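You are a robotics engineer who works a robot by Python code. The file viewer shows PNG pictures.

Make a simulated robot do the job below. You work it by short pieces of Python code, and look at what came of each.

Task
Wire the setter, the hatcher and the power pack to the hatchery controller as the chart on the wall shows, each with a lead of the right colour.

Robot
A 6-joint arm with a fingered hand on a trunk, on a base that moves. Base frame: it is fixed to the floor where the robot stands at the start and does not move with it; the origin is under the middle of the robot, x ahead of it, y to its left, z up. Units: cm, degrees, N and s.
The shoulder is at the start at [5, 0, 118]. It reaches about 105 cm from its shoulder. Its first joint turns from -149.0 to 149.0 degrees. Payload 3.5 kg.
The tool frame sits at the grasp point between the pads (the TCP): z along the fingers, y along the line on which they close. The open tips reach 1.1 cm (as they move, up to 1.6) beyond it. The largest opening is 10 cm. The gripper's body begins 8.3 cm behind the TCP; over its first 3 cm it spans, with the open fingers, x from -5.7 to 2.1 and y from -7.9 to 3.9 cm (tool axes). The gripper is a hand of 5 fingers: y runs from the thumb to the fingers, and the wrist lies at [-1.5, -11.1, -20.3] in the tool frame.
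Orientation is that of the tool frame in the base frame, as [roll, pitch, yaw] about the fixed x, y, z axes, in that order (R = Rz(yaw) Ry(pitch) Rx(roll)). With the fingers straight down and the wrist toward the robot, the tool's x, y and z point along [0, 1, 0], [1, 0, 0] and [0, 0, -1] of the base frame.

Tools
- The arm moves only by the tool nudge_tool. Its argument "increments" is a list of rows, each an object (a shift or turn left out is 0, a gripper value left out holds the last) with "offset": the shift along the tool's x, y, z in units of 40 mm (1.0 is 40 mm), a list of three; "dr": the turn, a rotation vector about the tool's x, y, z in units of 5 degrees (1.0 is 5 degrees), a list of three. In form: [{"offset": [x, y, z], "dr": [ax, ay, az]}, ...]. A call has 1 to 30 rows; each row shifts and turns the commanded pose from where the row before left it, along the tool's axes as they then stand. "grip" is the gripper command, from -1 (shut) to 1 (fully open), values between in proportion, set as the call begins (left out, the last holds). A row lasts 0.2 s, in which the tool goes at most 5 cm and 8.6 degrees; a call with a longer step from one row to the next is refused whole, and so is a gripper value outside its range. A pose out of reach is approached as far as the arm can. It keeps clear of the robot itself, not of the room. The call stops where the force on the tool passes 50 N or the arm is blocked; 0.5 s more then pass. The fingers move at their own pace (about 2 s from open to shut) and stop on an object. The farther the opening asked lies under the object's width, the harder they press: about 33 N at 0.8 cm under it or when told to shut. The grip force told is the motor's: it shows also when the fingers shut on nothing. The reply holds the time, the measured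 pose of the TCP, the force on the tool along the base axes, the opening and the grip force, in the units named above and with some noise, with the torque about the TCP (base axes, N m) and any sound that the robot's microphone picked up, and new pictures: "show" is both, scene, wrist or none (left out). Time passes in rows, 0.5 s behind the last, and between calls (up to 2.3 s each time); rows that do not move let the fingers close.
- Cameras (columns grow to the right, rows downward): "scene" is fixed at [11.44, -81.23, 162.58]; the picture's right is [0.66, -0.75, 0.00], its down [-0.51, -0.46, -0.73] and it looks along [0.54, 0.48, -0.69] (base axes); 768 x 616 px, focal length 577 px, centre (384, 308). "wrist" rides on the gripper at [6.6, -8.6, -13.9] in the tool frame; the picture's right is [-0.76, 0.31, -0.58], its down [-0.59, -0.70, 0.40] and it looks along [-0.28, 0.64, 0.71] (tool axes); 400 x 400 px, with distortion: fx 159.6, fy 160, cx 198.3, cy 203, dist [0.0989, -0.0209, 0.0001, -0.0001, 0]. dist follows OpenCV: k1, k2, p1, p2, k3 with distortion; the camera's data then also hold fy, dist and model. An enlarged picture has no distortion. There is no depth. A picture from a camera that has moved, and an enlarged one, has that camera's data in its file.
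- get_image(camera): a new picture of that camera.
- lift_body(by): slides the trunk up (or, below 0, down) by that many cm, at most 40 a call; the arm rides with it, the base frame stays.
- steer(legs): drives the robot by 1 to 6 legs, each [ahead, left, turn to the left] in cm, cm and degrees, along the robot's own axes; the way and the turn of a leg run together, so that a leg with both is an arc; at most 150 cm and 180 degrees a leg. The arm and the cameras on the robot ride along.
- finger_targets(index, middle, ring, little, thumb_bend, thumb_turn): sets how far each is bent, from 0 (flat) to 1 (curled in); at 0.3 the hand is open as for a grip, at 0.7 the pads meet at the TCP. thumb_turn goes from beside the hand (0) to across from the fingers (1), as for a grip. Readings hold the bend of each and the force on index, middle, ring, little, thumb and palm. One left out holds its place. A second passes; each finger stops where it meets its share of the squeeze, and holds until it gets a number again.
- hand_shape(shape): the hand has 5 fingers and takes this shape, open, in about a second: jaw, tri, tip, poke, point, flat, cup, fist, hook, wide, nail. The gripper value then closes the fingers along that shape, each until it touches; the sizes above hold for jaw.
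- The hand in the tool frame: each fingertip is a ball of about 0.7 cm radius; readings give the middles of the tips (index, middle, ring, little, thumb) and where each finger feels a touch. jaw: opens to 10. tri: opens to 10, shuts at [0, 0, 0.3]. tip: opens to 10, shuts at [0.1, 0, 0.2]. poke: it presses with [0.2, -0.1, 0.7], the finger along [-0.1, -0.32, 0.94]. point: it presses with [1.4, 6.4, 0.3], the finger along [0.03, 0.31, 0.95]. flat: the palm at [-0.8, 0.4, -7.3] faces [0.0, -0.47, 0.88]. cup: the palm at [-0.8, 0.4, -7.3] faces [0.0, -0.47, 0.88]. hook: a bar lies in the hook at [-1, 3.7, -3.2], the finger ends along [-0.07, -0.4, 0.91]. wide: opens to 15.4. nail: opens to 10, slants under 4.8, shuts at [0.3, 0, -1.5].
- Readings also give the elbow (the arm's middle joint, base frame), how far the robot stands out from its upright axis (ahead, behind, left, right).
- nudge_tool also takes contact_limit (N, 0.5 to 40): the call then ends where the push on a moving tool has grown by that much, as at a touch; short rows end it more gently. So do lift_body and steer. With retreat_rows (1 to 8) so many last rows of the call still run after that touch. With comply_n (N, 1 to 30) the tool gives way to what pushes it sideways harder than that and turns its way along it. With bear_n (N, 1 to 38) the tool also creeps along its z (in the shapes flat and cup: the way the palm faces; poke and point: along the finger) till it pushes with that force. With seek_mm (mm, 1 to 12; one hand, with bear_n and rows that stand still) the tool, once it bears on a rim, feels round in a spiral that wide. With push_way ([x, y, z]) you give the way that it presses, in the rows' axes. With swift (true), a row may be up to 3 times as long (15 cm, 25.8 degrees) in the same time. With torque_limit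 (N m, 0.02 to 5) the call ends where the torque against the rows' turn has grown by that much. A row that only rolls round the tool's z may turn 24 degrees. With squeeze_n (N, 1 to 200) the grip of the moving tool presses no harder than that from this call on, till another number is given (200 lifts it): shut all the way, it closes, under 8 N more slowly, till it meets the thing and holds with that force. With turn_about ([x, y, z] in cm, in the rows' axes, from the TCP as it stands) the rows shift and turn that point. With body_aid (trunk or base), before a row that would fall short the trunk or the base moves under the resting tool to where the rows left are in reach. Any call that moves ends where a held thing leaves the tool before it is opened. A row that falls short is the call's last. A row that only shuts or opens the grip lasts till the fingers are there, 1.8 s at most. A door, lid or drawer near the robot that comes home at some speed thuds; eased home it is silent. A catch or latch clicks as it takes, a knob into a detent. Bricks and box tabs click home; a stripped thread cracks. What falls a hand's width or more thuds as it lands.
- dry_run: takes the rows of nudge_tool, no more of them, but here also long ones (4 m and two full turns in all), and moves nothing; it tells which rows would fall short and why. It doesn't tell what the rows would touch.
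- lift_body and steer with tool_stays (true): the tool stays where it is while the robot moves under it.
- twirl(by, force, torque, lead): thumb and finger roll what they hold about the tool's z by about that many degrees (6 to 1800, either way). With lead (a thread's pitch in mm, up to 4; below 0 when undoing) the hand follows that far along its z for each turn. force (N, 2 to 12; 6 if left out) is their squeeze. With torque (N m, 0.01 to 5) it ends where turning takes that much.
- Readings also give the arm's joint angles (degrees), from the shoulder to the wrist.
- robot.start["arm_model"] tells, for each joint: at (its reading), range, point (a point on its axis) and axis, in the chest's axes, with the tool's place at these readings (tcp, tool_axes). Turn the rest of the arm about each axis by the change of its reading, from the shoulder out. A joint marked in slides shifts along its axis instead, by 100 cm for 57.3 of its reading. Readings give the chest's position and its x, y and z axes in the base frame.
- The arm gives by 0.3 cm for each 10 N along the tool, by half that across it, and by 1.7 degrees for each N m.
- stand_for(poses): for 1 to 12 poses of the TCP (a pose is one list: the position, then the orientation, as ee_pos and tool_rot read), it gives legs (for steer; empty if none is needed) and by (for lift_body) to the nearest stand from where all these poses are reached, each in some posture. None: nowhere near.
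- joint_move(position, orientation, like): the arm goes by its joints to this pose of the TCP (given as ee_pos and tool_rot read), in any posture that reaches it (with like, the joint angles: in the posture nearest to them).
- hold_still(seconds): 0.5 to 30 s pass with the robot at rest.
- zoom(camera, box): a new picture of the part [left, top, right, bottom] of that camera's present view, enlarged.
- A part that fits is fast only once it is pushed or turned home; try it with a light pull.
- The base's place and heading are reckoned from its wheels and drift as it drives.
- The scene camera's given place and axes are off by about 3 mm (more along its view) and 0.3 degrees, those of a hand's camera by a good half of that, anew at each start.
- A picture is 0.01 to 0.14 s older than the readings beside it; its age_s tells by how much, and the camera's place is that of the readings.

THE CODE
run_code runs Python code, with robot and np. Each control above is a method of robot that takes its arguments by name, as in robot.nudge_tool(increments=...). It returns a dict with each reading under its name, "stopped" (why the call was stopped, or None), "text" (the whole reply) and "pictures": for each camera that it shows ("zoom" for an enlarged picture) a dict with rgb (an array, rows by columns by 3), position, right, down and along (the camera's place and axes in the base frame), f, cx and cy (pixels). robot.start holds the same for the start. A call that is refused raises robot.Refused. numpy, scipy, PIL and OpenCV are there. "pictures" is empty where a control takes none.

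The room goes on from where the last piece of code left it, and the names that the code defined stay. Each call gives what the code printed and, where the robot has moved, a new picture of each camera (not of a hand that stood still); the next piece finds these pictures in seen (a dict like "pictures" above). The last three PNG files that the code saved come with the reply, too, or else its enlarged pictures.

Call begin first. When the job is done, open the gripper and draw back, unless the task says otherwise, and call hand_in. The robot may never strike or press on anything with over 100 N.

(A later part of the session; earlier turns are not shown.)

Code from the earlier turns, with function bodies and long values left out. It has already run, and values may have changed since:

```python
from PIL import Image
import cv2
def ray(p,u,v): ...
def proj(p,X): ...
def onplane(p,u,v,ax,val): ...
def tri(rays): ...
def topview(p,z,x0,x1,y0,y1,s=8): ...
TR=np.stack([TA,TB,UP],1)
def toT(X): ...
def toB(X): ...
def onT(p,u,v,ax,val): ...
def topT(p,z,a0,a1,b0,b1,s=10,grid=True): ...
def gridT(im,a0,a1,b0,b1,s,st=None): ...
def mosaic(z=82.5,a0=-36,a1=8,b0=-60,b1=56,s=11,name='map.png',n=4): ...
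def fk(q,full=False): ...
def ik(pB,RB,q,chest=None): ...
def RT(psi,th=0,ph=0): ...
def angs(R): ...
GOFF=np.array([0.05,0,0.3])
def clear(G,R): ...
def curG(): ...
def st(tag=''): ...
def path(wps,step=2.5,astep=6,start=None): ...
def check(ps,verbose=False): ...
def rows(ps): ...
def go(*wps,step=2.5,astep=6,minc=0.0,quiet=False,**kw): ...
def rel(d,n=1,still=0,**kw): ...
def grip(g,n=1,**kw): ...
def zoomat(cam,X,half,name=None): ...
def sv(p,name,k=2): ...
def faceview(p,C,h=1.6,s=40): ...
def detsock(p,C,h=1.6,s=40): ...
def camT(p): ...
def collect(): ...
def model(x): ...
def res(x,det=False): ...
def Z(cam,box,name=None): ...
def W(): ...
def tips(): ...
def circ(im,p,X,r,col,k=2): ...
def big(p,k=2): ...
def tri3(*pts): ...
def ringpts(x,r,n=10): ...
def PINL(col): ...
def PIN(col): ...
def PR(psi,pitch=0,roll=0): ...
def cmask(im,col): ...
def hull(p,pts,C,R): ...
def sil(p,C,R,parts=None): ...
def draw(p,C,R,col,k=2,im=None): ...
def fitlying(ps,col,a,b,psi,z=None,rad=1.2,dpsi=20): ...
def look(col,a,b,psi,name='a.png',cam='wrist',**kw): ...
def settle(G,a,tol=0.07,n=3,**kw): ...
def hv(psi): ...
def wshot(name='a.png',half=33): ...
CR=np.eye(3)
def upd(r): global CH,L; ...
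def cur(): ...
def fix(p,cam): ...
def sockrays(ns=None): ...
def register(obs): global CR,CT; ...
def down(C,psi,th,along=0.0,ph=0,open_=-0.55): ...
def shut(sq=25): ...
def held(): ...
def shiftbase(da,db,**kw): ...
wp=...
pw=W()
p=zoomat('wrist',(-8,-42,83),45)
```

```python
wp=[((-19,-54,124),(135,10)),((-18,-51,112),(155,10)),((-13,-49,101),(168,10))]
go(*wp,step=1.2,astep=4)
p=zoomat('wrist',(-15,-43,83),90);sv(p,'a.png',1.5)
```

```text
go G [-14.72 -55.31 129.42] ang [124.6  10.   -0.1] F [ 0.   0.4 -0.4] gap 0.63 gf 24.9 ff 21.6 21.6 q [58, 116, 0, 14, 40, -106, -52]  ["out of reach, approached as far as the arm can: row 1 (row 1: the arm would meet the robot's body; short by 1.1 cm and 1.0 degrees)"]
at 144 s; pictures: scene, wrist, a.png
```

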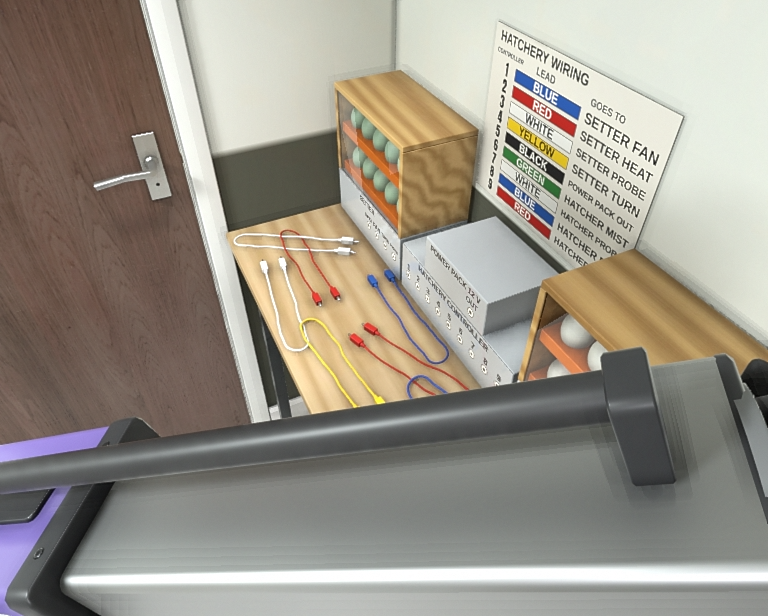

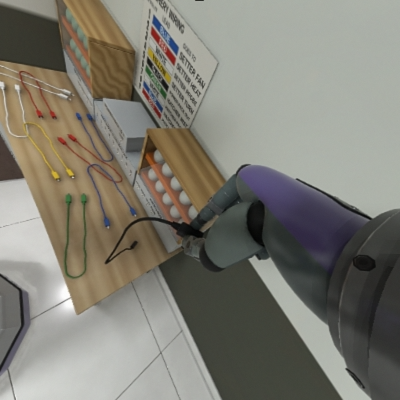

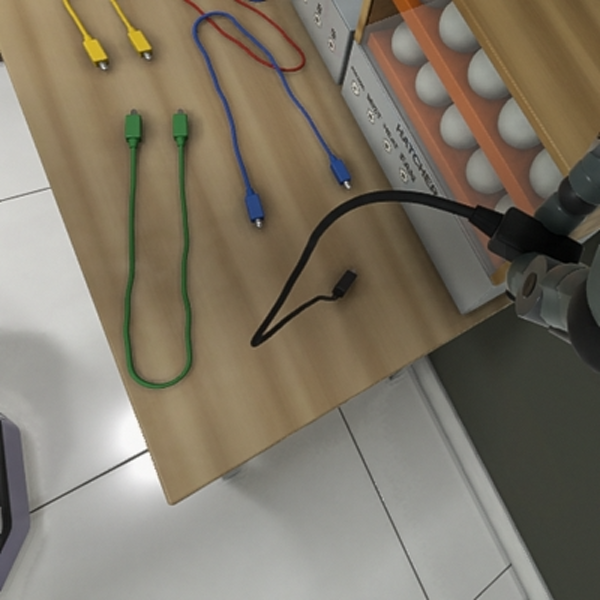

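```python
def dry(ps):
    if len(ps)>31:
        ix=np.unique(np.linspace(0,len(ps)-1,31).round().astype(int));ps=[ps[i] for i in ix]
    return robot.dry_run(increments=rows(ps))
def go(*wps,step=2.5,astep=6,minc=0.0,quiet=False,**kw):
    ps=path(wps,step,astep);w,bad=check(ps)
    if bad: raise Exception('reach %s'%bad[:1]+str(bad[-1:]))
    if w[0]<minc: raise Exception('clearance %s'%(w,))
    rs=rows(ps)
    for i in range(0,len(rs),30):
        upd(robot.nudge_tool(increments=rs[i:i+30],**kw))
        if 'out of reach' in L['text']: st('SHORT');raise Exception('short')
        if L['stopped']:break
    if not quiet or L['stopped']: st('go')
    return L['stopped']
for wp in [[((-19,-54,122),(120,10)),((-18,-51,110),(135,10)),((-13,-49,98),(150,10)),((-9,-48.5,84),(165,10))]]:
    check(path(wp),True);d=dry(path(wp));print(d['text'])
```

```text
clear (np.float64(1.7), 'hatcher', 9) qmin [  48.8   79.4    0.     9.3   34.5 -104.7  -99.4] qmax [ 59.8 114.5   0.   16.4  39.4 -96.  -52.6] minpitch 96.0
would fall short: row 6, 7, 8, 9, 10, 11, 12, 13, 14, 15, 16, 17, 18, 19, 20, 21 (row 6: the arm would meet the robot's body; short by 1.6 cm and 2.0 degrees; another posture of the arm reaches the last pose; with body_aid the robot looks for a place from which the rows are in reach)
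fingertips at the last pose, as now bent (base frame): [[49.0, -80.6, 84.0], [48.8, -83.7, 88.9], [49.9, -84.9, 89.2], [50.8, -85.4, 89.8], [47.7, -82.2, 84.0]]
at 145 s; pictures: scene, wrist
```

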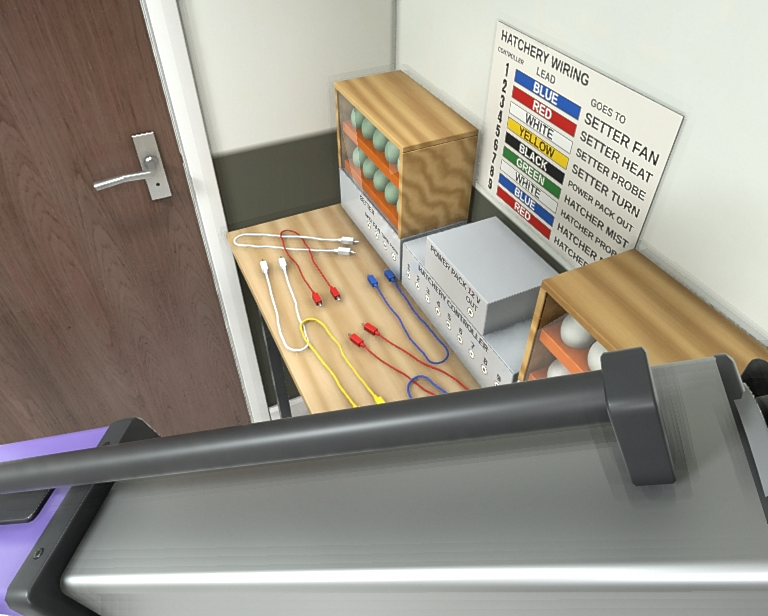

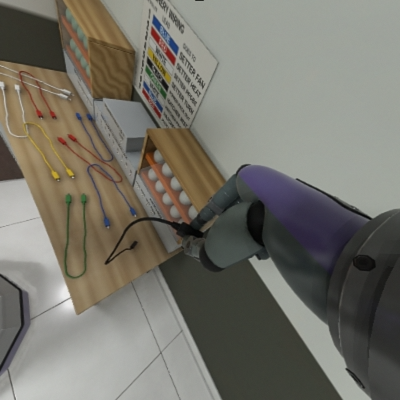

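```python
import re
def probe(wp):
    ps=path(wp,step=100,astep=6);d=robot.dry_run(increments=rows(ps));m=re.search(r'short: row (\d+)',d['text'])
    if not m: return 'ok'
    k=int(m.group(1));q=np.array(L['joint angles'])
    for G,R in ps[1:k+1]:q=ik(toB(G-R@GOFF),TR@R,q)
    return k,angs(ps[k][1]).round(0),q.round(0),d['text'][d['text'].find('('):][:60]
for th,ph in [(10,0),(0,0),(10,10)]:
    print(th,ph,probe([((-17,-52,112),(110,10)),((-9,-48.5,86),(110,th,ph)),((-9,-48.5,86),(200,th,ph))]))
print(probe([((-17,-52,112),(110,10)),((-12,-30,86),(110,10,0)),((-12,-30,86),(220,10,0))]))
print(probe([((-17,-52,112),(110,10)),((-15,-10,86),(110,10,0)),((-15,-10,86),(220,10,0))]))
print(probe([((-17,-52,112),(110,10)),((-15,-45,86),(40,30,0)),((-15,-45,86),(-60,30,0))]))
```

```text
10 0 ok
0 0 ok
10 10 ok
ok
ok
Traceback (most recent call last):
  File "code27", line 12, in <module>
    print(probe([((-17,-52,112),(110,10)),((-15,-45,86),(40,30,0)),((-15,-45,86),(-60,30,0))]))
          ~~~~~^^^^^^^^^^^^^^^^^^^^^^^^^^^^^^^^^^^^^^^^^^^^^^^^^^^^^^^^^^^^^^^^^^^^^^^^^^^^^^^
  File "code27", line 3, in probe
    ps=path(wp,step=100,astep=6);d=robot.dry_run(increments=rows(ps));m=re.search(r'short: row (\d+)',d['text'])
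                                   ~~~~~~~~~~~~~^^^^^^^^^^^^^^^^^^^^^
Refused: the rows must be a list of 1 to 30 entries
at 145 s; pictures: scene, wrist
```

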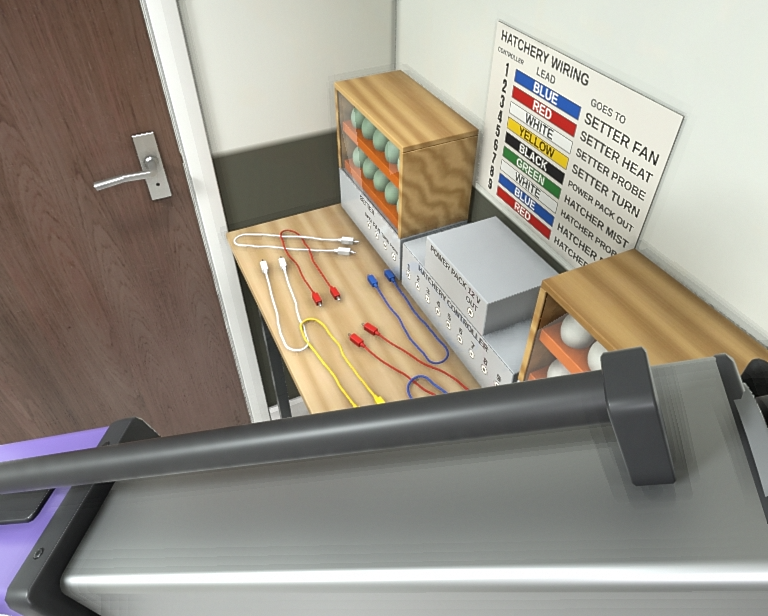

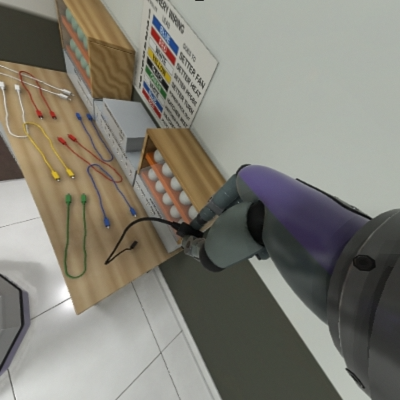

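```python
for wp in [[((-14,-52,120),(120,10)),((-17,-51,110),(135,10)),((-13,-49,98),(150,10)),((-9,-48.5,84),(170,10))],
           [((-17,-52,112),(110,10)),((-13,-49,98),(150,10)),((-9,-48.5,84),(170,10))],
           [((-15,-48,120),(120,10)),((-16,-49,108),(130,10)),((-13,-49,98),(150,10)),((-9,-48.5,84),(170,10))]]:
    check(path(wp),True);d=dry(path(wp));print(d['text'][:260])
```

```text
clear (np.float64(1.7), 'hatcher', 9) qmin [  48.3   79.5    0.     9.7   33.2 -104.1 -103. ] qmax [ 57.9 114.2   0.   16.9  39.2 -96.6 -51.2] minpitch 97.0
would fall short: row 8, 9, 10, 11, 12, 13, 14, 15, 16, 17, 18, 19, 20, 21, 22 (row 8: the arm would meet the robot's body; short by 1.2 cm and 2.0 degrees; another posture of the arm reaches the last pose; with body_aid the robot looks for a place from which 
clear (np.float64(1.7), 'hatcher', 9) qmin [  48.3   79.5    0.     7.3   33.2 -103.8 -103. ] qmax [ 58.3 114.1   0.   16.9  39.1 -87.1 -47.8] minpitch 87.0
would fall short: row 12, 13, 14, 15, 16, 17, 18, 19, 20, 21 (row 12: the arm would meet the robot's body; short by 0.6 cm and 2.0 degrees; another posture of the arm reaches the last pose; with body_aid the robot looks for a place from which the rows are in r
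clear (np.float64(1.7), 'hatcher', 9) qmin [  48.3   79.5    0.     8.8   33.2 -104.  -103. ] qmax [ 57.4 114.4   0.   16.9  39.1 -93.8 -48.7] minpitch 94.0
would fall short: row 11, 12, 13, 14, 15, 16, 17, 18, 19, 20, 21 (row 11: the arm would meet the robot's body; short by 1.8 cm and 4.0 degrees; another posture of the arm reaches the last pose; with body_aid the robot looks for a place from which the rows are
at 145 s; pictures: scene, wrist
```

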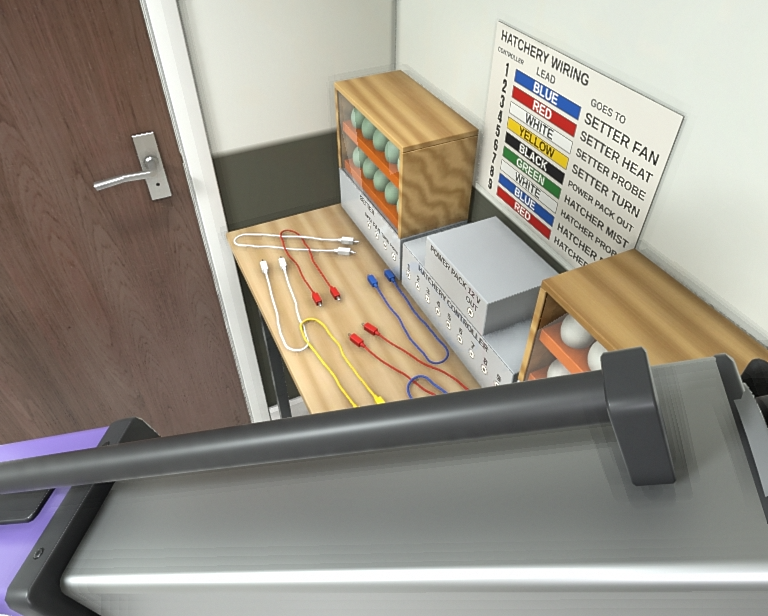

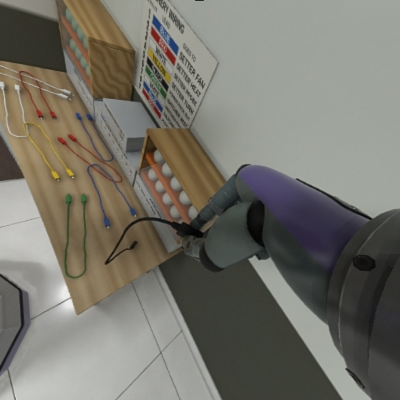

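```python
def probe(wp,astep=6):
    ps=path(wp,step=100,astep=astep);d=robot.dry_run(increments=rows(ps));m=re.search(r'short: rows? (\d+)',d['text'])
    if not m: return d['text'][:200]
    k=int(m.group(1));q=np.array(L['joint angles'])
    for G,R in ps[1:k+1]:q=ik(toB(G-R@GOFF),TR@R,q)
    return k,angs(ps[k][1]).round(0),q.round(0),d['text'][d['text'].find('('):][:60]
for pos in [(-9,-48.5,86),(-12,-30,86),(-15,-10,86)]:
    print(probe([((-17,-52,112),(110,10)),(pos,(110,10,0)),(pos,(200,10,0))]))
print(probe([((-17,-52,112),(110,10)),((-13,-49,98),(150,10)),((-9,-48.5,84),(170,10))]))
```

```text
every row is in reach
fingertips at the last pose, as now bent (base frame): [[48.4, -80.4, 86.0], [50.1, -83.1, 90.9], [51.6, -83.5, 91.2], [52.6, -83.3, 91.8], [48.3, -82.5, 85.9]]
every row is in reach
fingertips at the last pose, as now bent (base frame): [[52.8, -62.2, 86.0], [54.5, -64.9, 90.9], [56.0, -65.2, 91.2], [57.1, -65.1, 91.7], [52.7, -64.3, 85.9]]
every row is in reach
fingertips at the last pose, as now bent (base frame): [[57.8, -42.6, 86.0], [59.5, -45.3, 90.8], [61.0, -45.6, 91.2], [62.1, -45.5, 91.7], [57.7, -44.7, 85.9]]
(7, array([133.,  10.,   0.]), array([ 55.,  95.,   0.,  10.,  38., -93., -69.]), "(row 7: the arm would meet the robot's body; short by 0.7 cm")
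at 145 s; pictures: scene, wrist
```

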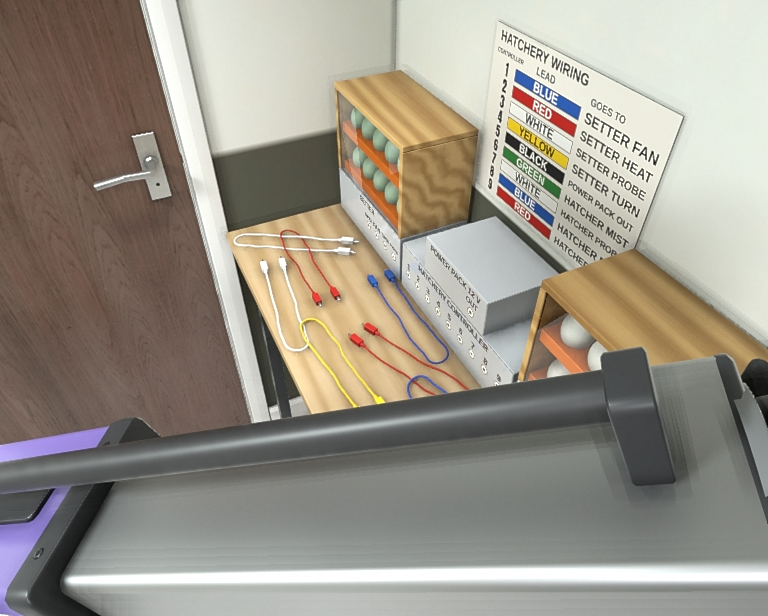

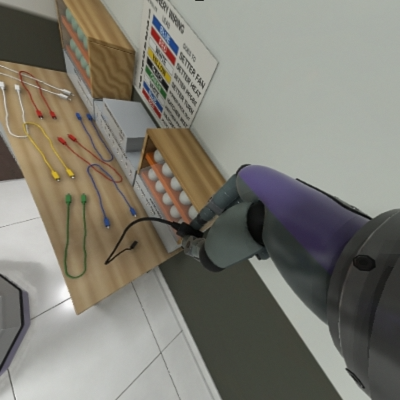

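```python
def go(*wps,step=2.5,astep=6,minc=0.0,quiet=False,**kw):
    ps=path(wps,step,astep);w,bad=check(ps)
    if bad: raise Exception('reach %s'%bad[:1]+str(bad[-1:]))
    if w[0]<minc: raise Exception('clearance %s'%(w,))
    if len(ps)>4:
        t=dry(ps)['text']
        if 'every row' not in t: raise Exception(t[:250])
    rs=rows(ps)
    for i in range(0,len(rs),30):
        upd(robot.nudge_tool(increments=rs[i:i+30],**kw))
        if 'out of reach' in L['text']: st('SHORT');raise Exception('short')
        if L['stopped']:break
    if not quiet or L['stopped']: st('go')
    return L['stopped']
go(((-16,-53,122),(120,-15)),((-17,-51,110),(155,-22)),((-13,-49.5,99),(172,-10)),step=1.2,astep=4)
p=zoomat('wrist',(-18,-43,83),100);sv(p,'a.png',1.5)
```

```text
go G [-13.22 -49.33  98.7 ] ang [172.  -10.1  -0. ] F [-0.2 -0.7  0.3] gap 0.63 gf 24.7 ff 22.4 22.4 q [52, 91, 0, 10, 38, -96, -113]  []
at 151 s; pictures: scene, wrist, a.png
```

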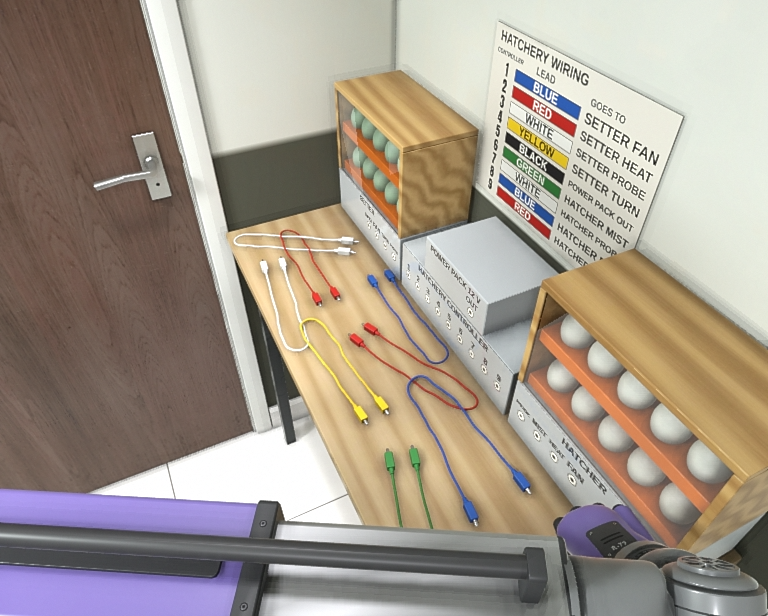

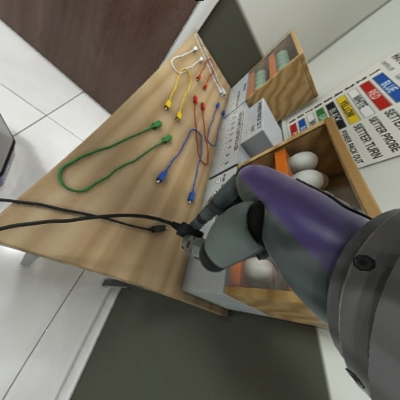

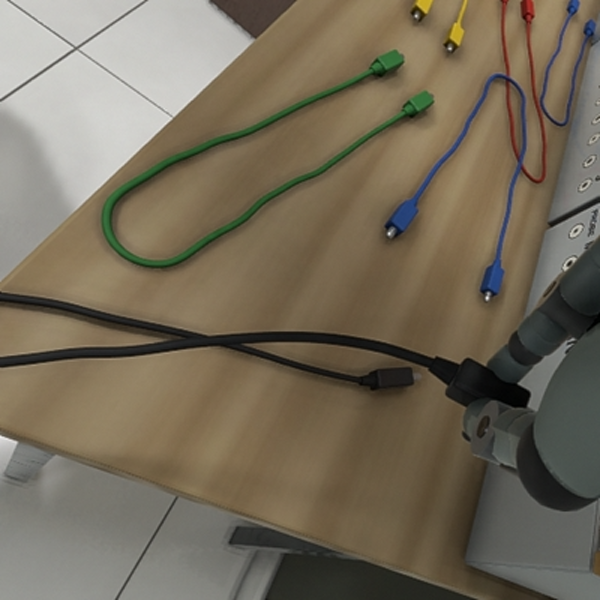

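```python
def put(open_=-0.55):
    rel((0,0,-1.4),n=14,contact_limit=4.5);st('put')
    rel((0,0,0.1));grip(open_,n=3)
    rel((0,0,3.5),n=5);st('up')
go(((-9,-48.7,88),(172,8)),((-8.5,-48.7,84),(172,10)),step=1)
wshot('a.png',50)
put()
p=zoomat('wrist',(-12,-45,83),100);sv(p,'b.png',1.5)
```

```text
go G [ -8.46 -48.88  84.2 ] ang [172.1  10.2  -0.1] F [ 1.1  0.3 -0.1] gap 0.69 gf 24.6 ff 22.8 22.7 q [48, 80, 0, 17, 32, -100, -104]  []
put G [ -8.52 -48.86  82.97] ang [172.2  10.2   0. ] F [ 0.6 -0.1  4.5] gap 0.7 gf 25.2 ff 23.4 26.4 q [48, 79, 0, 18, 32, -99, -105]  []
up G [ -8.28 -48.68  86.36] ang [172.2  10.2   0. ] F [0.2 0.1 0.1] gap 2.06 gf 0.1 ff 0.0 0.0 q [48, 82, 0, 17, 33, -101, -104]  []
at 162 s; pictures: scene, wrist, a.png, b.png
```

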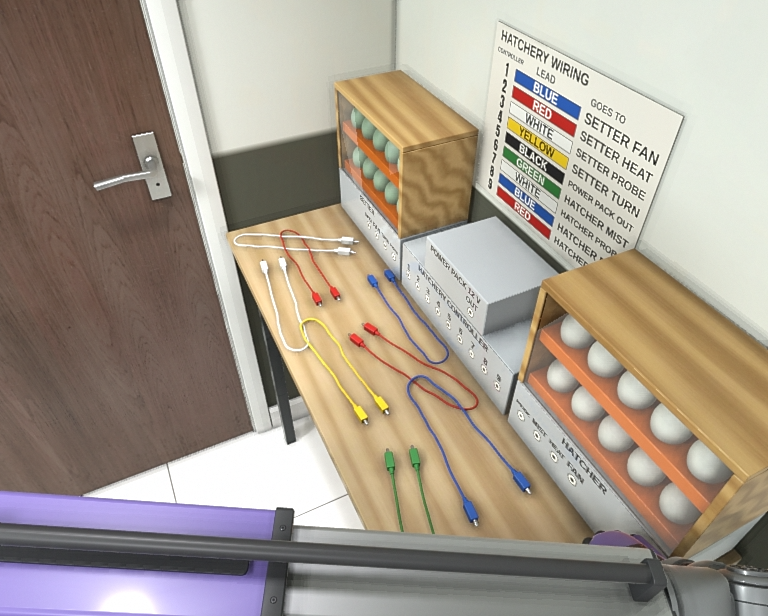

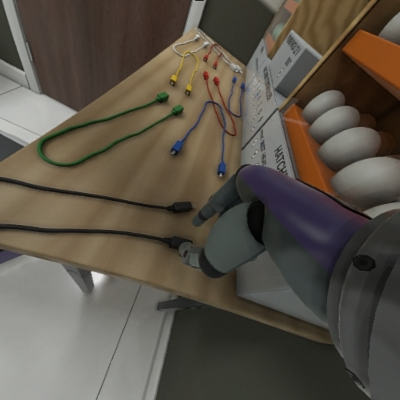

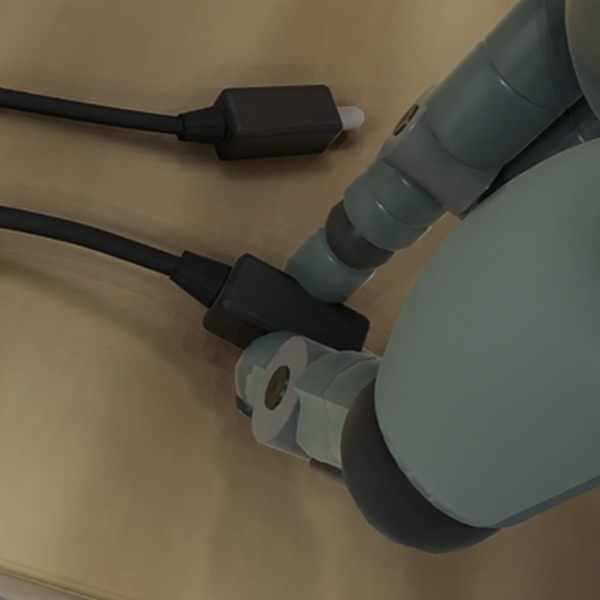

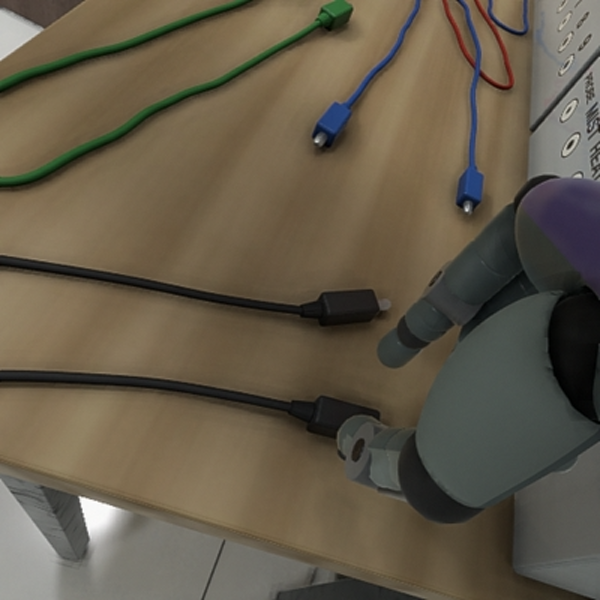

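```python
go(((-13,-47,90),(165,-5)),((-15,-38,90),(100,-5)),((-13,-30,90),(80,15)))
def qat(G,a,base):
    ch=(toB([base[0],base[1],CH[0][2]]),CH[1]);R=RT(*a)
    q=np.array([40,80,0,10,30,-60,0.]);
    for ps in np.linspace(80,a[0],6):
        R=RT(ps,*a[1:]);q=ik(toB(np.array(G)-R@GOFF),TR@R,q,ch)
    return q.round(0).astype(int).tolist()
for base in [(-79,-29),(-82,-20),(-84,-11)]:
    print(base)
    for G,a in [((-12,-30,83),(145,0)),((-12,-30,83),(-45,30)),((-12,-30,83),(-60,30)),((-2,-35,86.5),(0,30)),((-2,-4,86.5),(0,30)),((-15,8,83),(105,30)),((-21,-19,83),(75,30)),((-4.5,-31,83),(88,0))]:
        print('  ',G,a,qat(G,a,base),clear(np.array(G),RT(*a)))
```

```text
go G [-12.98 -30.19  90.15] ang [79.9 14.7  0.1] F [-0.2  1.1  0.8] gap 2.06 gf 0.1 ff 0.1 0.0 q [31, 81, 0, 1, 16, -44, -2]  []
(-79, -29)
   (-12, -30, 83) (145, 0) [35, 76, 0, 7, 38, -66, -80] (np.float64(2.2), 'table', 3)
   (-12, -30, 83) (-45, 30) [11, 74, 0, 10, -42, -95, 161] (np.float64(1.4), 'table', 7)
   (-12, -30, 83) (-60, 30) [12, 75, 0, 12, -36, -104, 171] (np.float64(1.4), 'table', 7)
   (-2, -35, 86.5) (0, 30) [20, 77, 0, 8, -47, -59, 122] (np.float64(1.2), 'hatcher', 12)
   (-2, -4, 86.5) (0, 30) [-7, 78, 0, 13, -47, -79, 139] (np.float64(1.4), 'pp', 12)
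   (-15, 8, 83) (105, 30) [0, 72, 0, 6, 35, -34, -5] (np.float64(1.4), 'table', 7)
   (-21, -19, 83) (75, 30) [23, 66, 0, -3, 34, -25, -1] (np.float64(1.4), 'table', 7)
   (-4.5, -31, 83) (88, 0) [28, 76, 0, 7, 3, -39, -5] (np.float64(-0.0), 'hatcher', 1)
(-82, -20)
   (-12, -30, 83) (145, 0) [43, 77, 0, 10, 38, -71, -86] (np.float64(2.2), 'table', 3)
   (-12, -30, 83) (-45, 30) [19, 75, 0, 11, -44, -90, 155] (np.float64(1.4), 'table', 7)
   (-12, -30, 83) (-60, 30) [19, 76, 0, 13, -40, -100, 165] (np.float64(1.4), 'table', 7)
   (-2, -35, 86.5) (0, 30) [28, 77, 0, 10, -44, -54, 115] (np.float64(1.2), 'hatcher', 12)
   (-2, -4, 86.5) (0, 30) [1, 78, 0, 13, -48, -73, 134] (np.float64(1.4), 'pp', 12)
   (-15, 8, 83) (105, 30) [10, 72, 0, 6, 42, -40, -17] (np.float64(1.4), 'table', 7)
   (-21, -19, 83) (75, 30) [35, 68, 0, 0, 43, -33, -16] (np.float64(1.4), 'table', 7)
   (-4.5, -31, 83) (88, 0) [35, 77, 0, 10, 10, -41, -16] (np.float64(-0.0), 'hatcher', 1)
(-84, -11)
   (-12, -30, 83) (145, 0) [49, 78, 0, 13, 38, -76, -90] (np.float64(2.2), 'table', 3)
   (-12, -30, 83) (-45, 30) [27, 75, 0, 12, -46, -85, 150] (np.float64(1.4), 'table', 7)
   (-12, -30, 83) (-60, 30) [27, 76, 0, 15, -42, -96, 159] (np.float64(1.4), 'table', 7)
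   (-2, -35, 86.5) (0, 30) [35, 78, 0, 12, -41, -49, 107] (np.float64(1.2), 'hatcher', 12)
   (-2, -4, 86.5) (0, 30) [9, 78, 0, 12, -47, -68, 129] (np.float64(1.4), 'pp', 12)
   (-15, 8, 83) (105, 30) [20, 73, 0, 7, 46, -46, -26] (np.float64(1.4), 'table', 7)
   (-21, -19, 83) (75, 30) [45, 70, 0, 2, 46, -41, -25] (np.float64(1.4), 'table', 7)
   (-4.5, -31, 83) (88, 0) [42, 78, 0, 12, 16, -44, -26] (np.float64(-0.0), 'hatcher', 1)
at 167 s; pictures: scene, wrist
```

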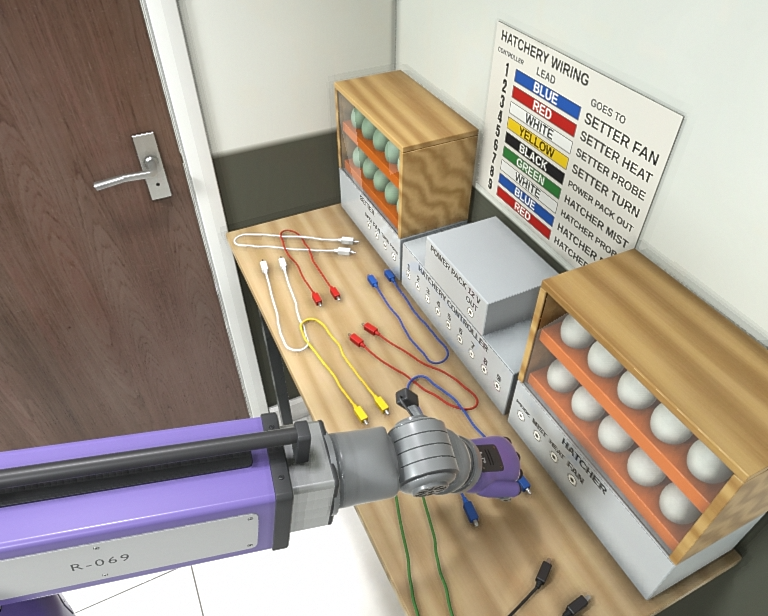

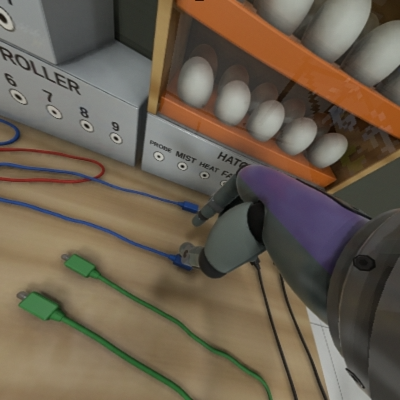

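```python
go(((-14,-38,92),(75,20)))
shiftbase(-6,18)
obs=sockrays()
go(((-11,-27,90),(70,20)));obs+=sockrays()
register(obs)
def cmask(im,col):
    f=cv2.GaussianBlur(im,(0,0),0.8).astype(np.float32)+1;r,g,b=f[...,0],f[...,1],f[...,2];mx=f.max(2);mn=f.min(2)
    sg=lambda x:np.clip(x+0.5,0,1)
    if col=='red':return sg((r/np.maximum(g,b)-1.9)/0.8)
    if col=='blue':return sg((b/r-1.45)/0.6)*sg((b/g-1.25)/0.2)
    if col=='green':return sg((g/r-1.35)/0.4)*sg((g/b-1.3)/0.2)
    if col=='yellow':return sg((g/b-2.4)/1.0)
    ref=np.percentile(mx,70)
    if col=='black':return sg((0.52-mx/ref)/0.12)*sg((1.33-r/b)/0.15)
    if col=='white':return sg((1.22-r/b)/0.14)*sg((mx/ref-0.62)/0.15)*sg((r/g-0.93)/0.04)
go(((-8,-35,88),(85,5)))
C,ps=look('blue',-4.5,-31,-90,'a.png')
down(C,ps+180,5,ph=-5,open_=-0.6);shut()
rel((-0.5,0,3),n=6);st('lift');print(held())
wshot('b.png');
```

```text
go G [-14.12 -38.29  91.9 ] ang [75.  20.3 -0.2] F [-0.   1.1 -0.5] gap 2.06 gf 0.0 ff 0.0 0.0 q [42, 82, 0, 2, 26, -47, -10]  []
base G [-20.42 -19.97  91.78] ang [74.9 20.1 -0.3] F [0.1 0.6 0.4] gap 2.06 gf 0.1 ff 0.1 0.1 q [42, 82, 0, 2, 26, -47, -9]  []
[-6.91, -16.96, -0.8] [-85.34 -10.58 117.98]
go G [-10.87 -26.76  89.99] ang [69.9 19.9  0.2] F [ 0.1 -0.5  0.8] gap 2.06 gf 0.2 ff 0.0 0.1 q [44, 82, 0, 8, 24, -46, -6]  []
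reg [-0.13  0.05  0.09] rms 0.035 ['3', '4', '5', '6', '7', '8', '9', 'PP', 'hPROBE', 'hMIST', '7', '8', '9', 'hPROBE', 'hMIST', 'hHEAT']
go G [ -8.08 -35.26  88.06] ang [85.2  5.  -0.3] F [-0.   0.3 -0.5] gap 2.06 gf 0.1 ff 0.0 0.0 q [48, 82, 0, 12, 21, -50, -28]  []
look wrist blue [ -4.54 -31.17  82.3 ] -88.1 fill 0.96
down G [ -4.37 -31.22  82.98] ang [92.1  5.  -5. ] F [ 0.3 -0.9  1.1] gap 2.1 gf 0.2 ff 0.0 0.7 q [45, 77, 0, 13, 30, -43, -39] STOP stopped in row 11: the force on the tool changed by as much as was asked; the commanded pose now lies on the row's line, as far along as the tool got []
shut G [ -4.37 -31.22  82.98] ang [92.1  5.  -5. ] F [0.1 0.  0.9] gap 2.05 gf 3.7 ff 0.4 1.2 q [45, 77, 0, 13, 30, -43, -39]  []
  tips [0.12, 1.13, 0.3] [0.07, -1.39, 0.28]
lift G [ -5.05 -31.36  85.93] ang [92.1  5.  -5. ] F [ 0.6 -0.1  0.1] gap 1.67 gf 25.5 ff 20.4 20.5 q [45, 80, 0, 12, 29, -45, -37]  []
True
at 183 s; pictures: scene, wrist, a.png, b.png
```

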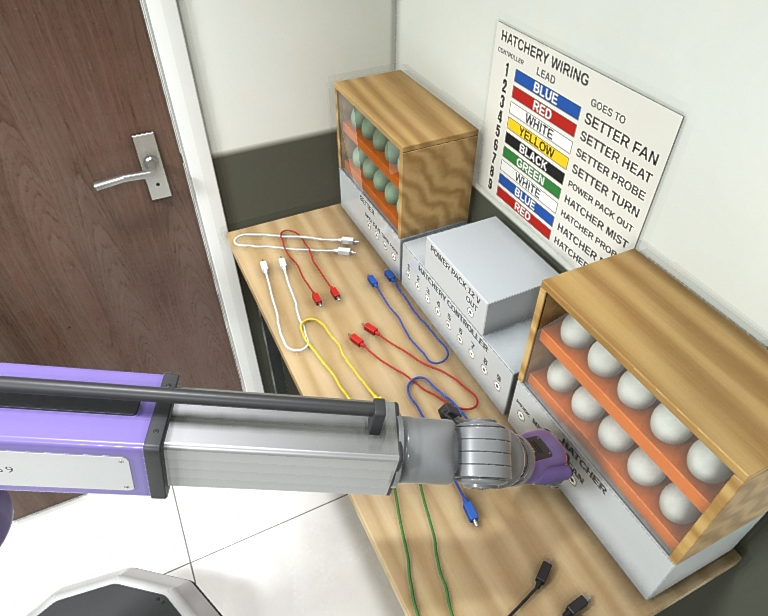

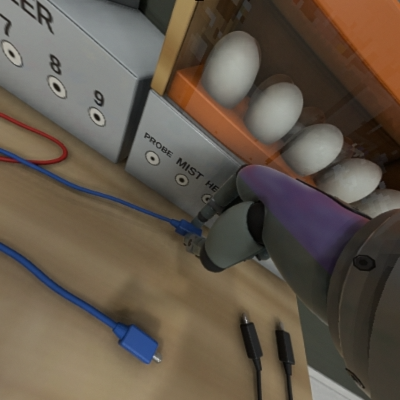

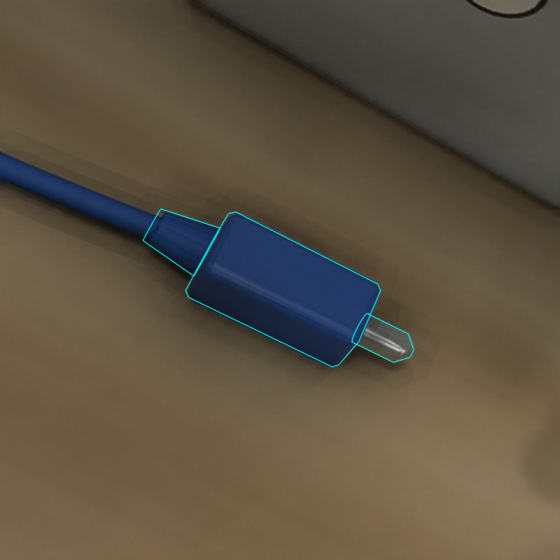

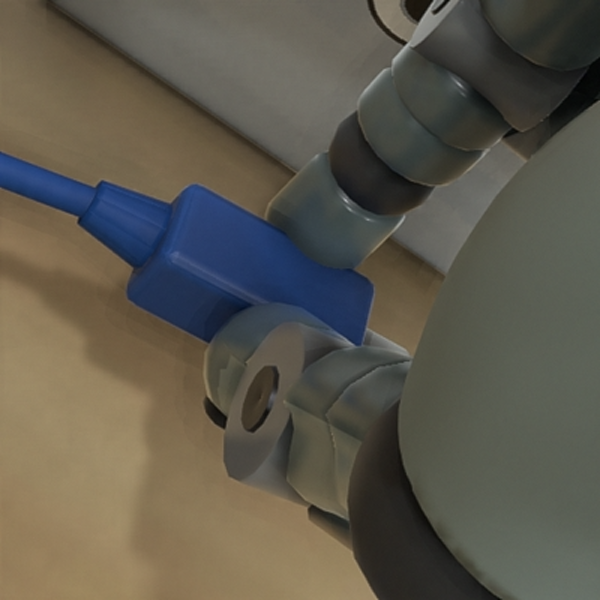

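```python
def shut(sq=25):
    grip(-1,n=1,squeeze_n=sq)
    for i in range(3):
        if min(L['finger forces'][0],L['finger forces'][4])>0.6*min(sq,25):break
        grip(-1,n=2)
    st('shut');print('  tips',L['fingertips'][0],L['fingertips'][4])
go(((-9,-28,86),(115,5,0)),((-9,-24.5,85.5),(150,5,0)),((-9,-24.5,84),(150,5,0)),step=1,astep=4)
put()
go(((-11,-24,90),(140,5)),((-14,-26,90),(60,20)),((-16,-24,89),(0,30)))
C,ps=look('blue',-9,-24.5,-35,'a.png')
```

```text
go G [ -8.72 -24.29  84.08] ang [150.    5.    0.1] F [ 0.7  0.9 -1.4] gap 1.67 gf 25.1 ff 20.4 20.4 q [44, 80, 0, 16, 38, -80, -86]  []
put G [ -8.87 -24.29  82.94] ang [150.    5.    0.1] F [-1.4 -0.4  1.9] gap 1.7 gf 24.6 ff 21.4 21.7 q [44, 79, 0, 16, 38, -80, -87] STOP stopped in row 14: the force on the tool changed by as much as was asked; the commanded pose now lies on the row's line, as far along as the tool got []
up G [ -8.81 -24.51  86.54] ang [150.    4.9   0.2] F [-0.2  0.6  0.1] gap 2.11 gf 0.1 ff 0.0 0.1 q [44, 82, 0, 16, 38, -82, -85]  []
go G [-15.93 -23.79  88.96] ang [-0.  29.9  0.1] F [ 0.6  0.  -0.2] gap 2.11 gf 0.0 ff 0.0 0.0 q [27, 77, 0, 4, -44, -54, 115]  []
look wrist blue [ -9.2  -26.64  82.3 ] -70.1 fill 0.91
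at 201 s; pictures: scene, wrist, a.png
```

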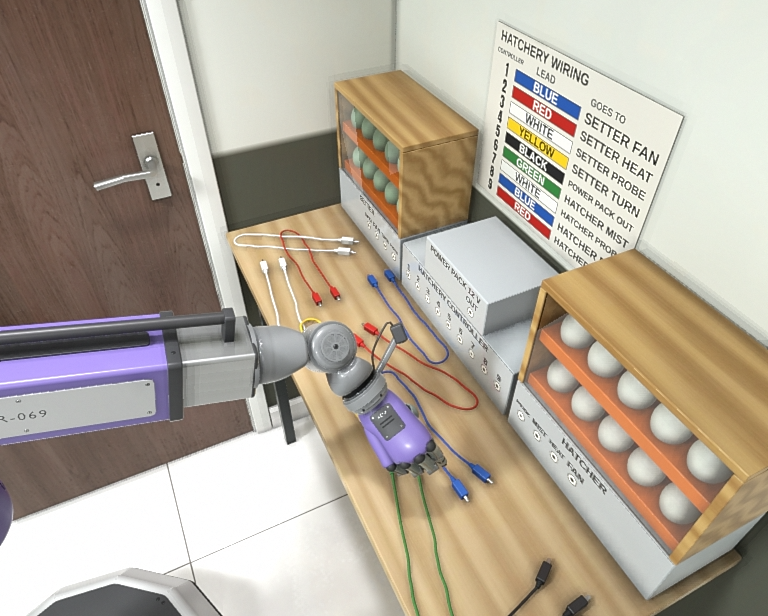

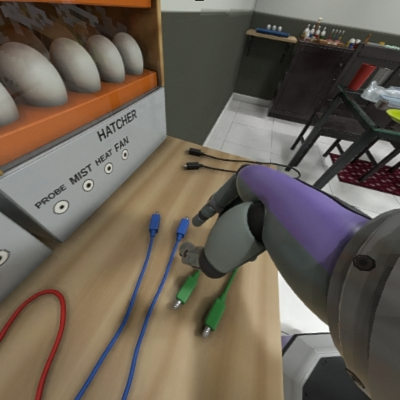

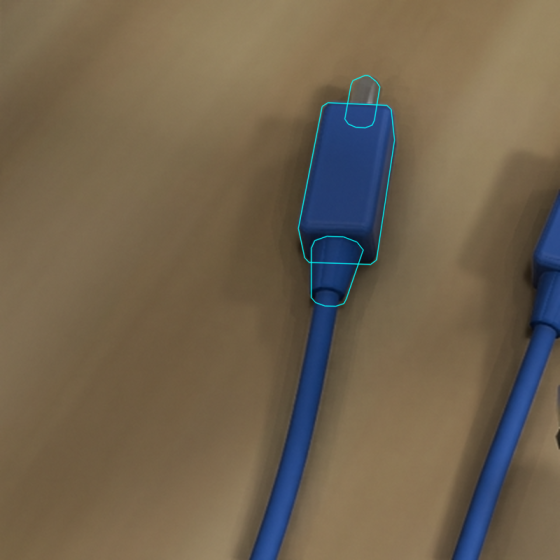

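```python
def park():
    G,a=curG()
    go(((min(G[0],-12),G[1],max(G[2],92)),a),((-32,-38,100),(80,10)),quiet=True)
park();mosaic();
```

```text
Traceback (most recent call last):
  File "code35", line 4, in <module>
    park();mosaic();
    ~~~~^^
  File "code35", line 3, in park
    go(((min(G[0],-12),G[1],max(G[2],92)),a),((-32,-38,100),(80,10)),quiet=True)
    ~~^^^^^^^^^^^^^^^^^^^^^^^^^^^^^^^^^^^^^^^^^^^^^^^^^^^^^^^^^^^^^^^^^^^^^^^^^^
  File "code30", line 3, in go
    if bad: raise Exception('reach %s'%bad[:1]+str(bad[-1:]))
            ^^^^^^^^^^^^^^^^^^^^^^^^^^^^^^^^^^^^^^^^^^^^^^^^^
Exception: reach [([-21.7, -28.9, 94.9], [40.6, 84.4, 0.0, 0.1, -15.5, -44.0, 58.2])][([-29.7, -36.0, 98.9], [59.3, 90.7, 0.0, 0.1, 23.0, -58.5, -17.6])]
at 201 s; pictures: none, as the robot has not moved
```

```python
def park():
    G,a=curG()
    go(((min(G[0],-12),G[1],max(G[2],92)),a),((-20,-48,97),(70,10)),((-34,-56,97),(70,10)),quiet=True)
park();mosaic();
```

```text
at 206 s; pictures: scene, wrist, map.png
```

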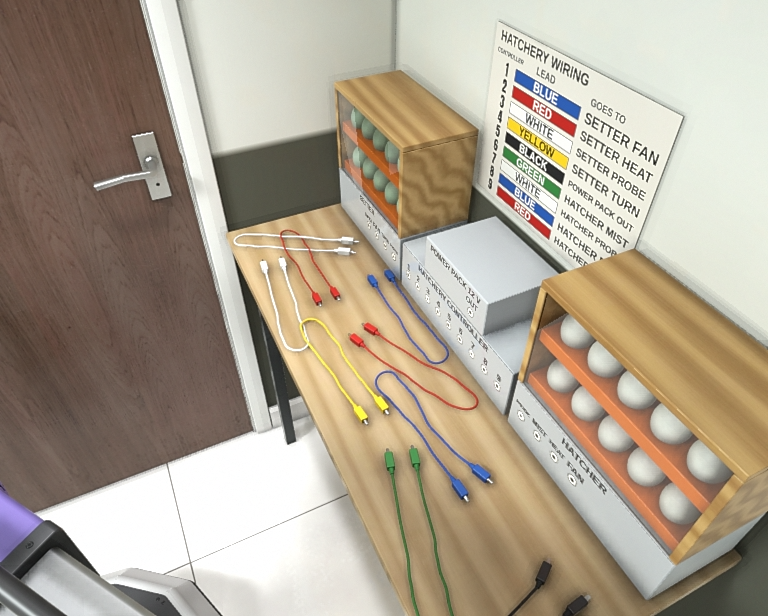

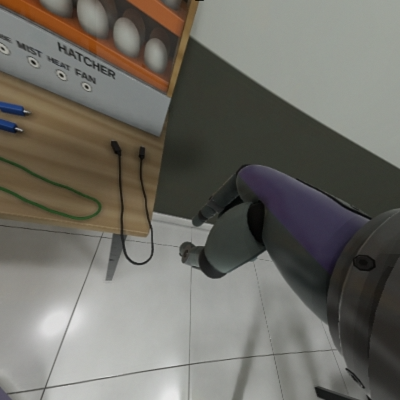

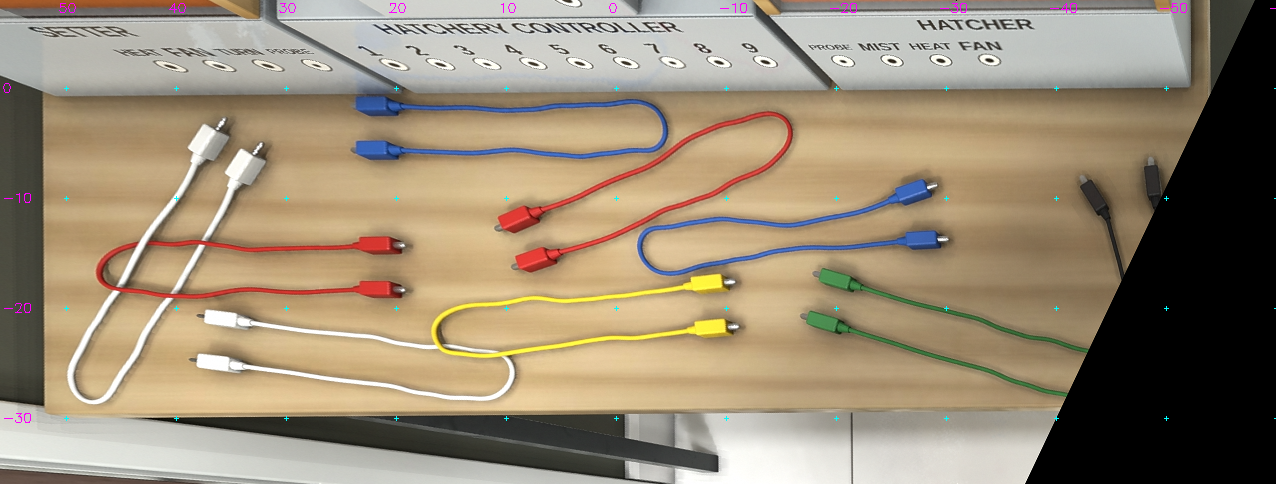

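```python
go(((-20,-45,97),(70,10)),((-16,-25,92),(80,10)),quiet=True)
shiftbase(3,-14)
go(((-16,-33,88),(85,5)))
C,ps=look('blue',-13.7,-28.3,-88,'a.png')
down(C,ps+180,5);shut()
rel((0,0,3),n=6);st('lift');print(held())
if held(): go(((-14,-32,105),(95,5)),((-14,-42,118),(110,-5)),step=1.5)
p=zoomat('wrist',(-14,-28,83),100);sv(p,'b.png',1.5)
```

```text
base G [-13.31 -39.18  91.77] ang [80.1 10.1  0. ] F [-0.6 -0.8  0. ] gap 2.11 gf 0.0 ff 0.0 0.1 q [42, 84, 0, 5, 19, -50, -15]  []
[-9.74, -31.41, -0.7] [-82.37 -24.92 117.95]
go G [-15.81 -33.01  88.18] ang [84.7  5.  -0.1] F [-0.1 -0.2 -0.2] gap 2.11 gf 0.1 ff 0.1 0.0 q [36, 80, 0, 3, 13, -44, -13]  []
look wrist blue [-13.9  -28.26  82.3 ] -87.0 fill 0.95
down G [-13.51 -28.22  82.9 ] ang [92.7  4.9 -0.3] F [ 0.8 -0.6  2.1] gap 2.21 gf 0.1 ff 0.1 2.2 q [32, 75, 0, 4, 18, -40, -21] STOP stopped in row 11: the force on the tool changed by as much as was asked; the commanded pose now lies on the row's line, as far along as the tool got []
shut G [-13.53 -28.19  82.86] ang [92.7  5.1 -0.4] F [-0.5 -0.2  2. ] gap 0.79 gf 25.0 ff 22.8 22.8 q [32, 75, 0, 4, 18, -40, -21]  []
  tips [0.14, 1.09, 0.23] [-0.09, -0.98, 0.16]
lift G [-13.46 -28.23  85.91] ang [92.7  5.  -0.4] F [-0.  -0.7  0.2] gap 0.79 gf 25.2 ff 22.9 22.9 q [32, 78, 0, 4, 17, -43, -20]  []
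True
go G [-14.02 -42.07 117.96] ang [110.   -5.    0.4] F [ 0.1  0.3 -0.6] gap 0.73 gf 25.1 ff 22.5 22.5 q [45, 110, 0, 8, 21, -79, -43]  []
at 230 s; pictures: scene, wrist, a.png, b.png
```

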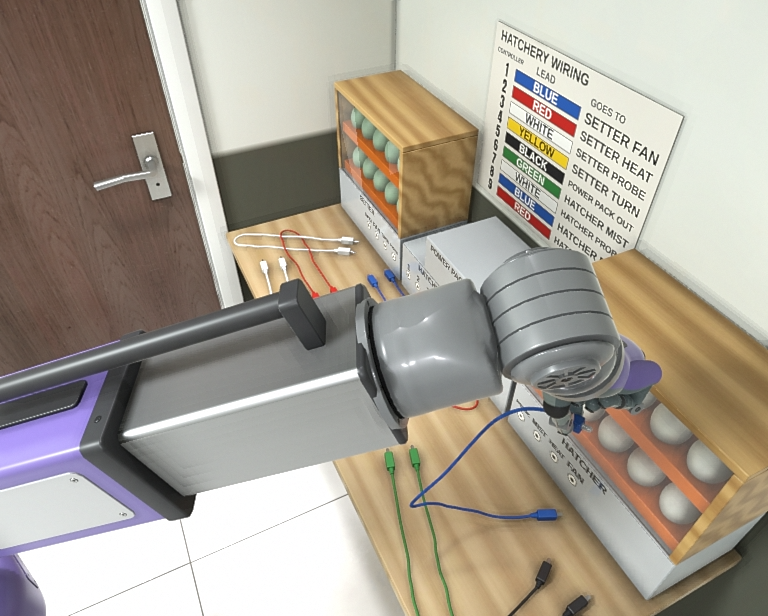

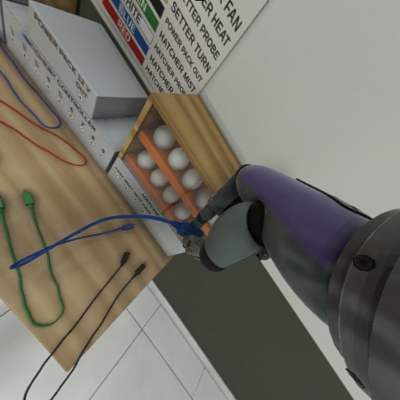

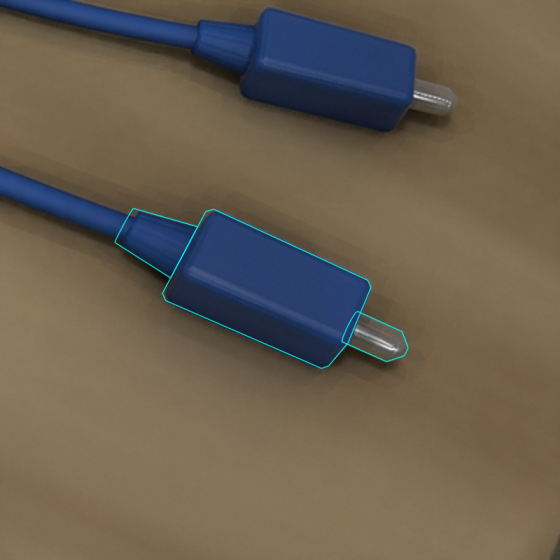

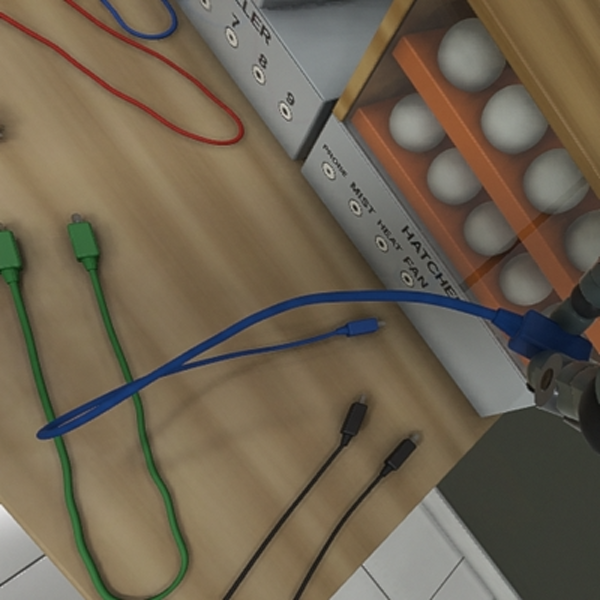

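```python
go(((-17,-39,113),(135,-18)),((-16,-38,102),(165,-12)),((-12,-38.5,92),(170,0)),step=1.3,astep=4)
p=zoomat('wrist',(-14,-35,83),100);sv(p,'b.png',1.5)
Image.fromarray(topT(W(),82.5,-32,3,-55,-15,16)).save('a.png')
```

```text
go G [-12.01 -38.63  92.13] ang [170.3  -0.    0.2] F [ 0.   0.  -0.4] gap 0.48 gf 24.7 ff 23.2 23.1 q [45, 86, 0, 13, 36, -94, -103]  []
at 239 s; pictures: scene, wrist, b.png, a.png
```

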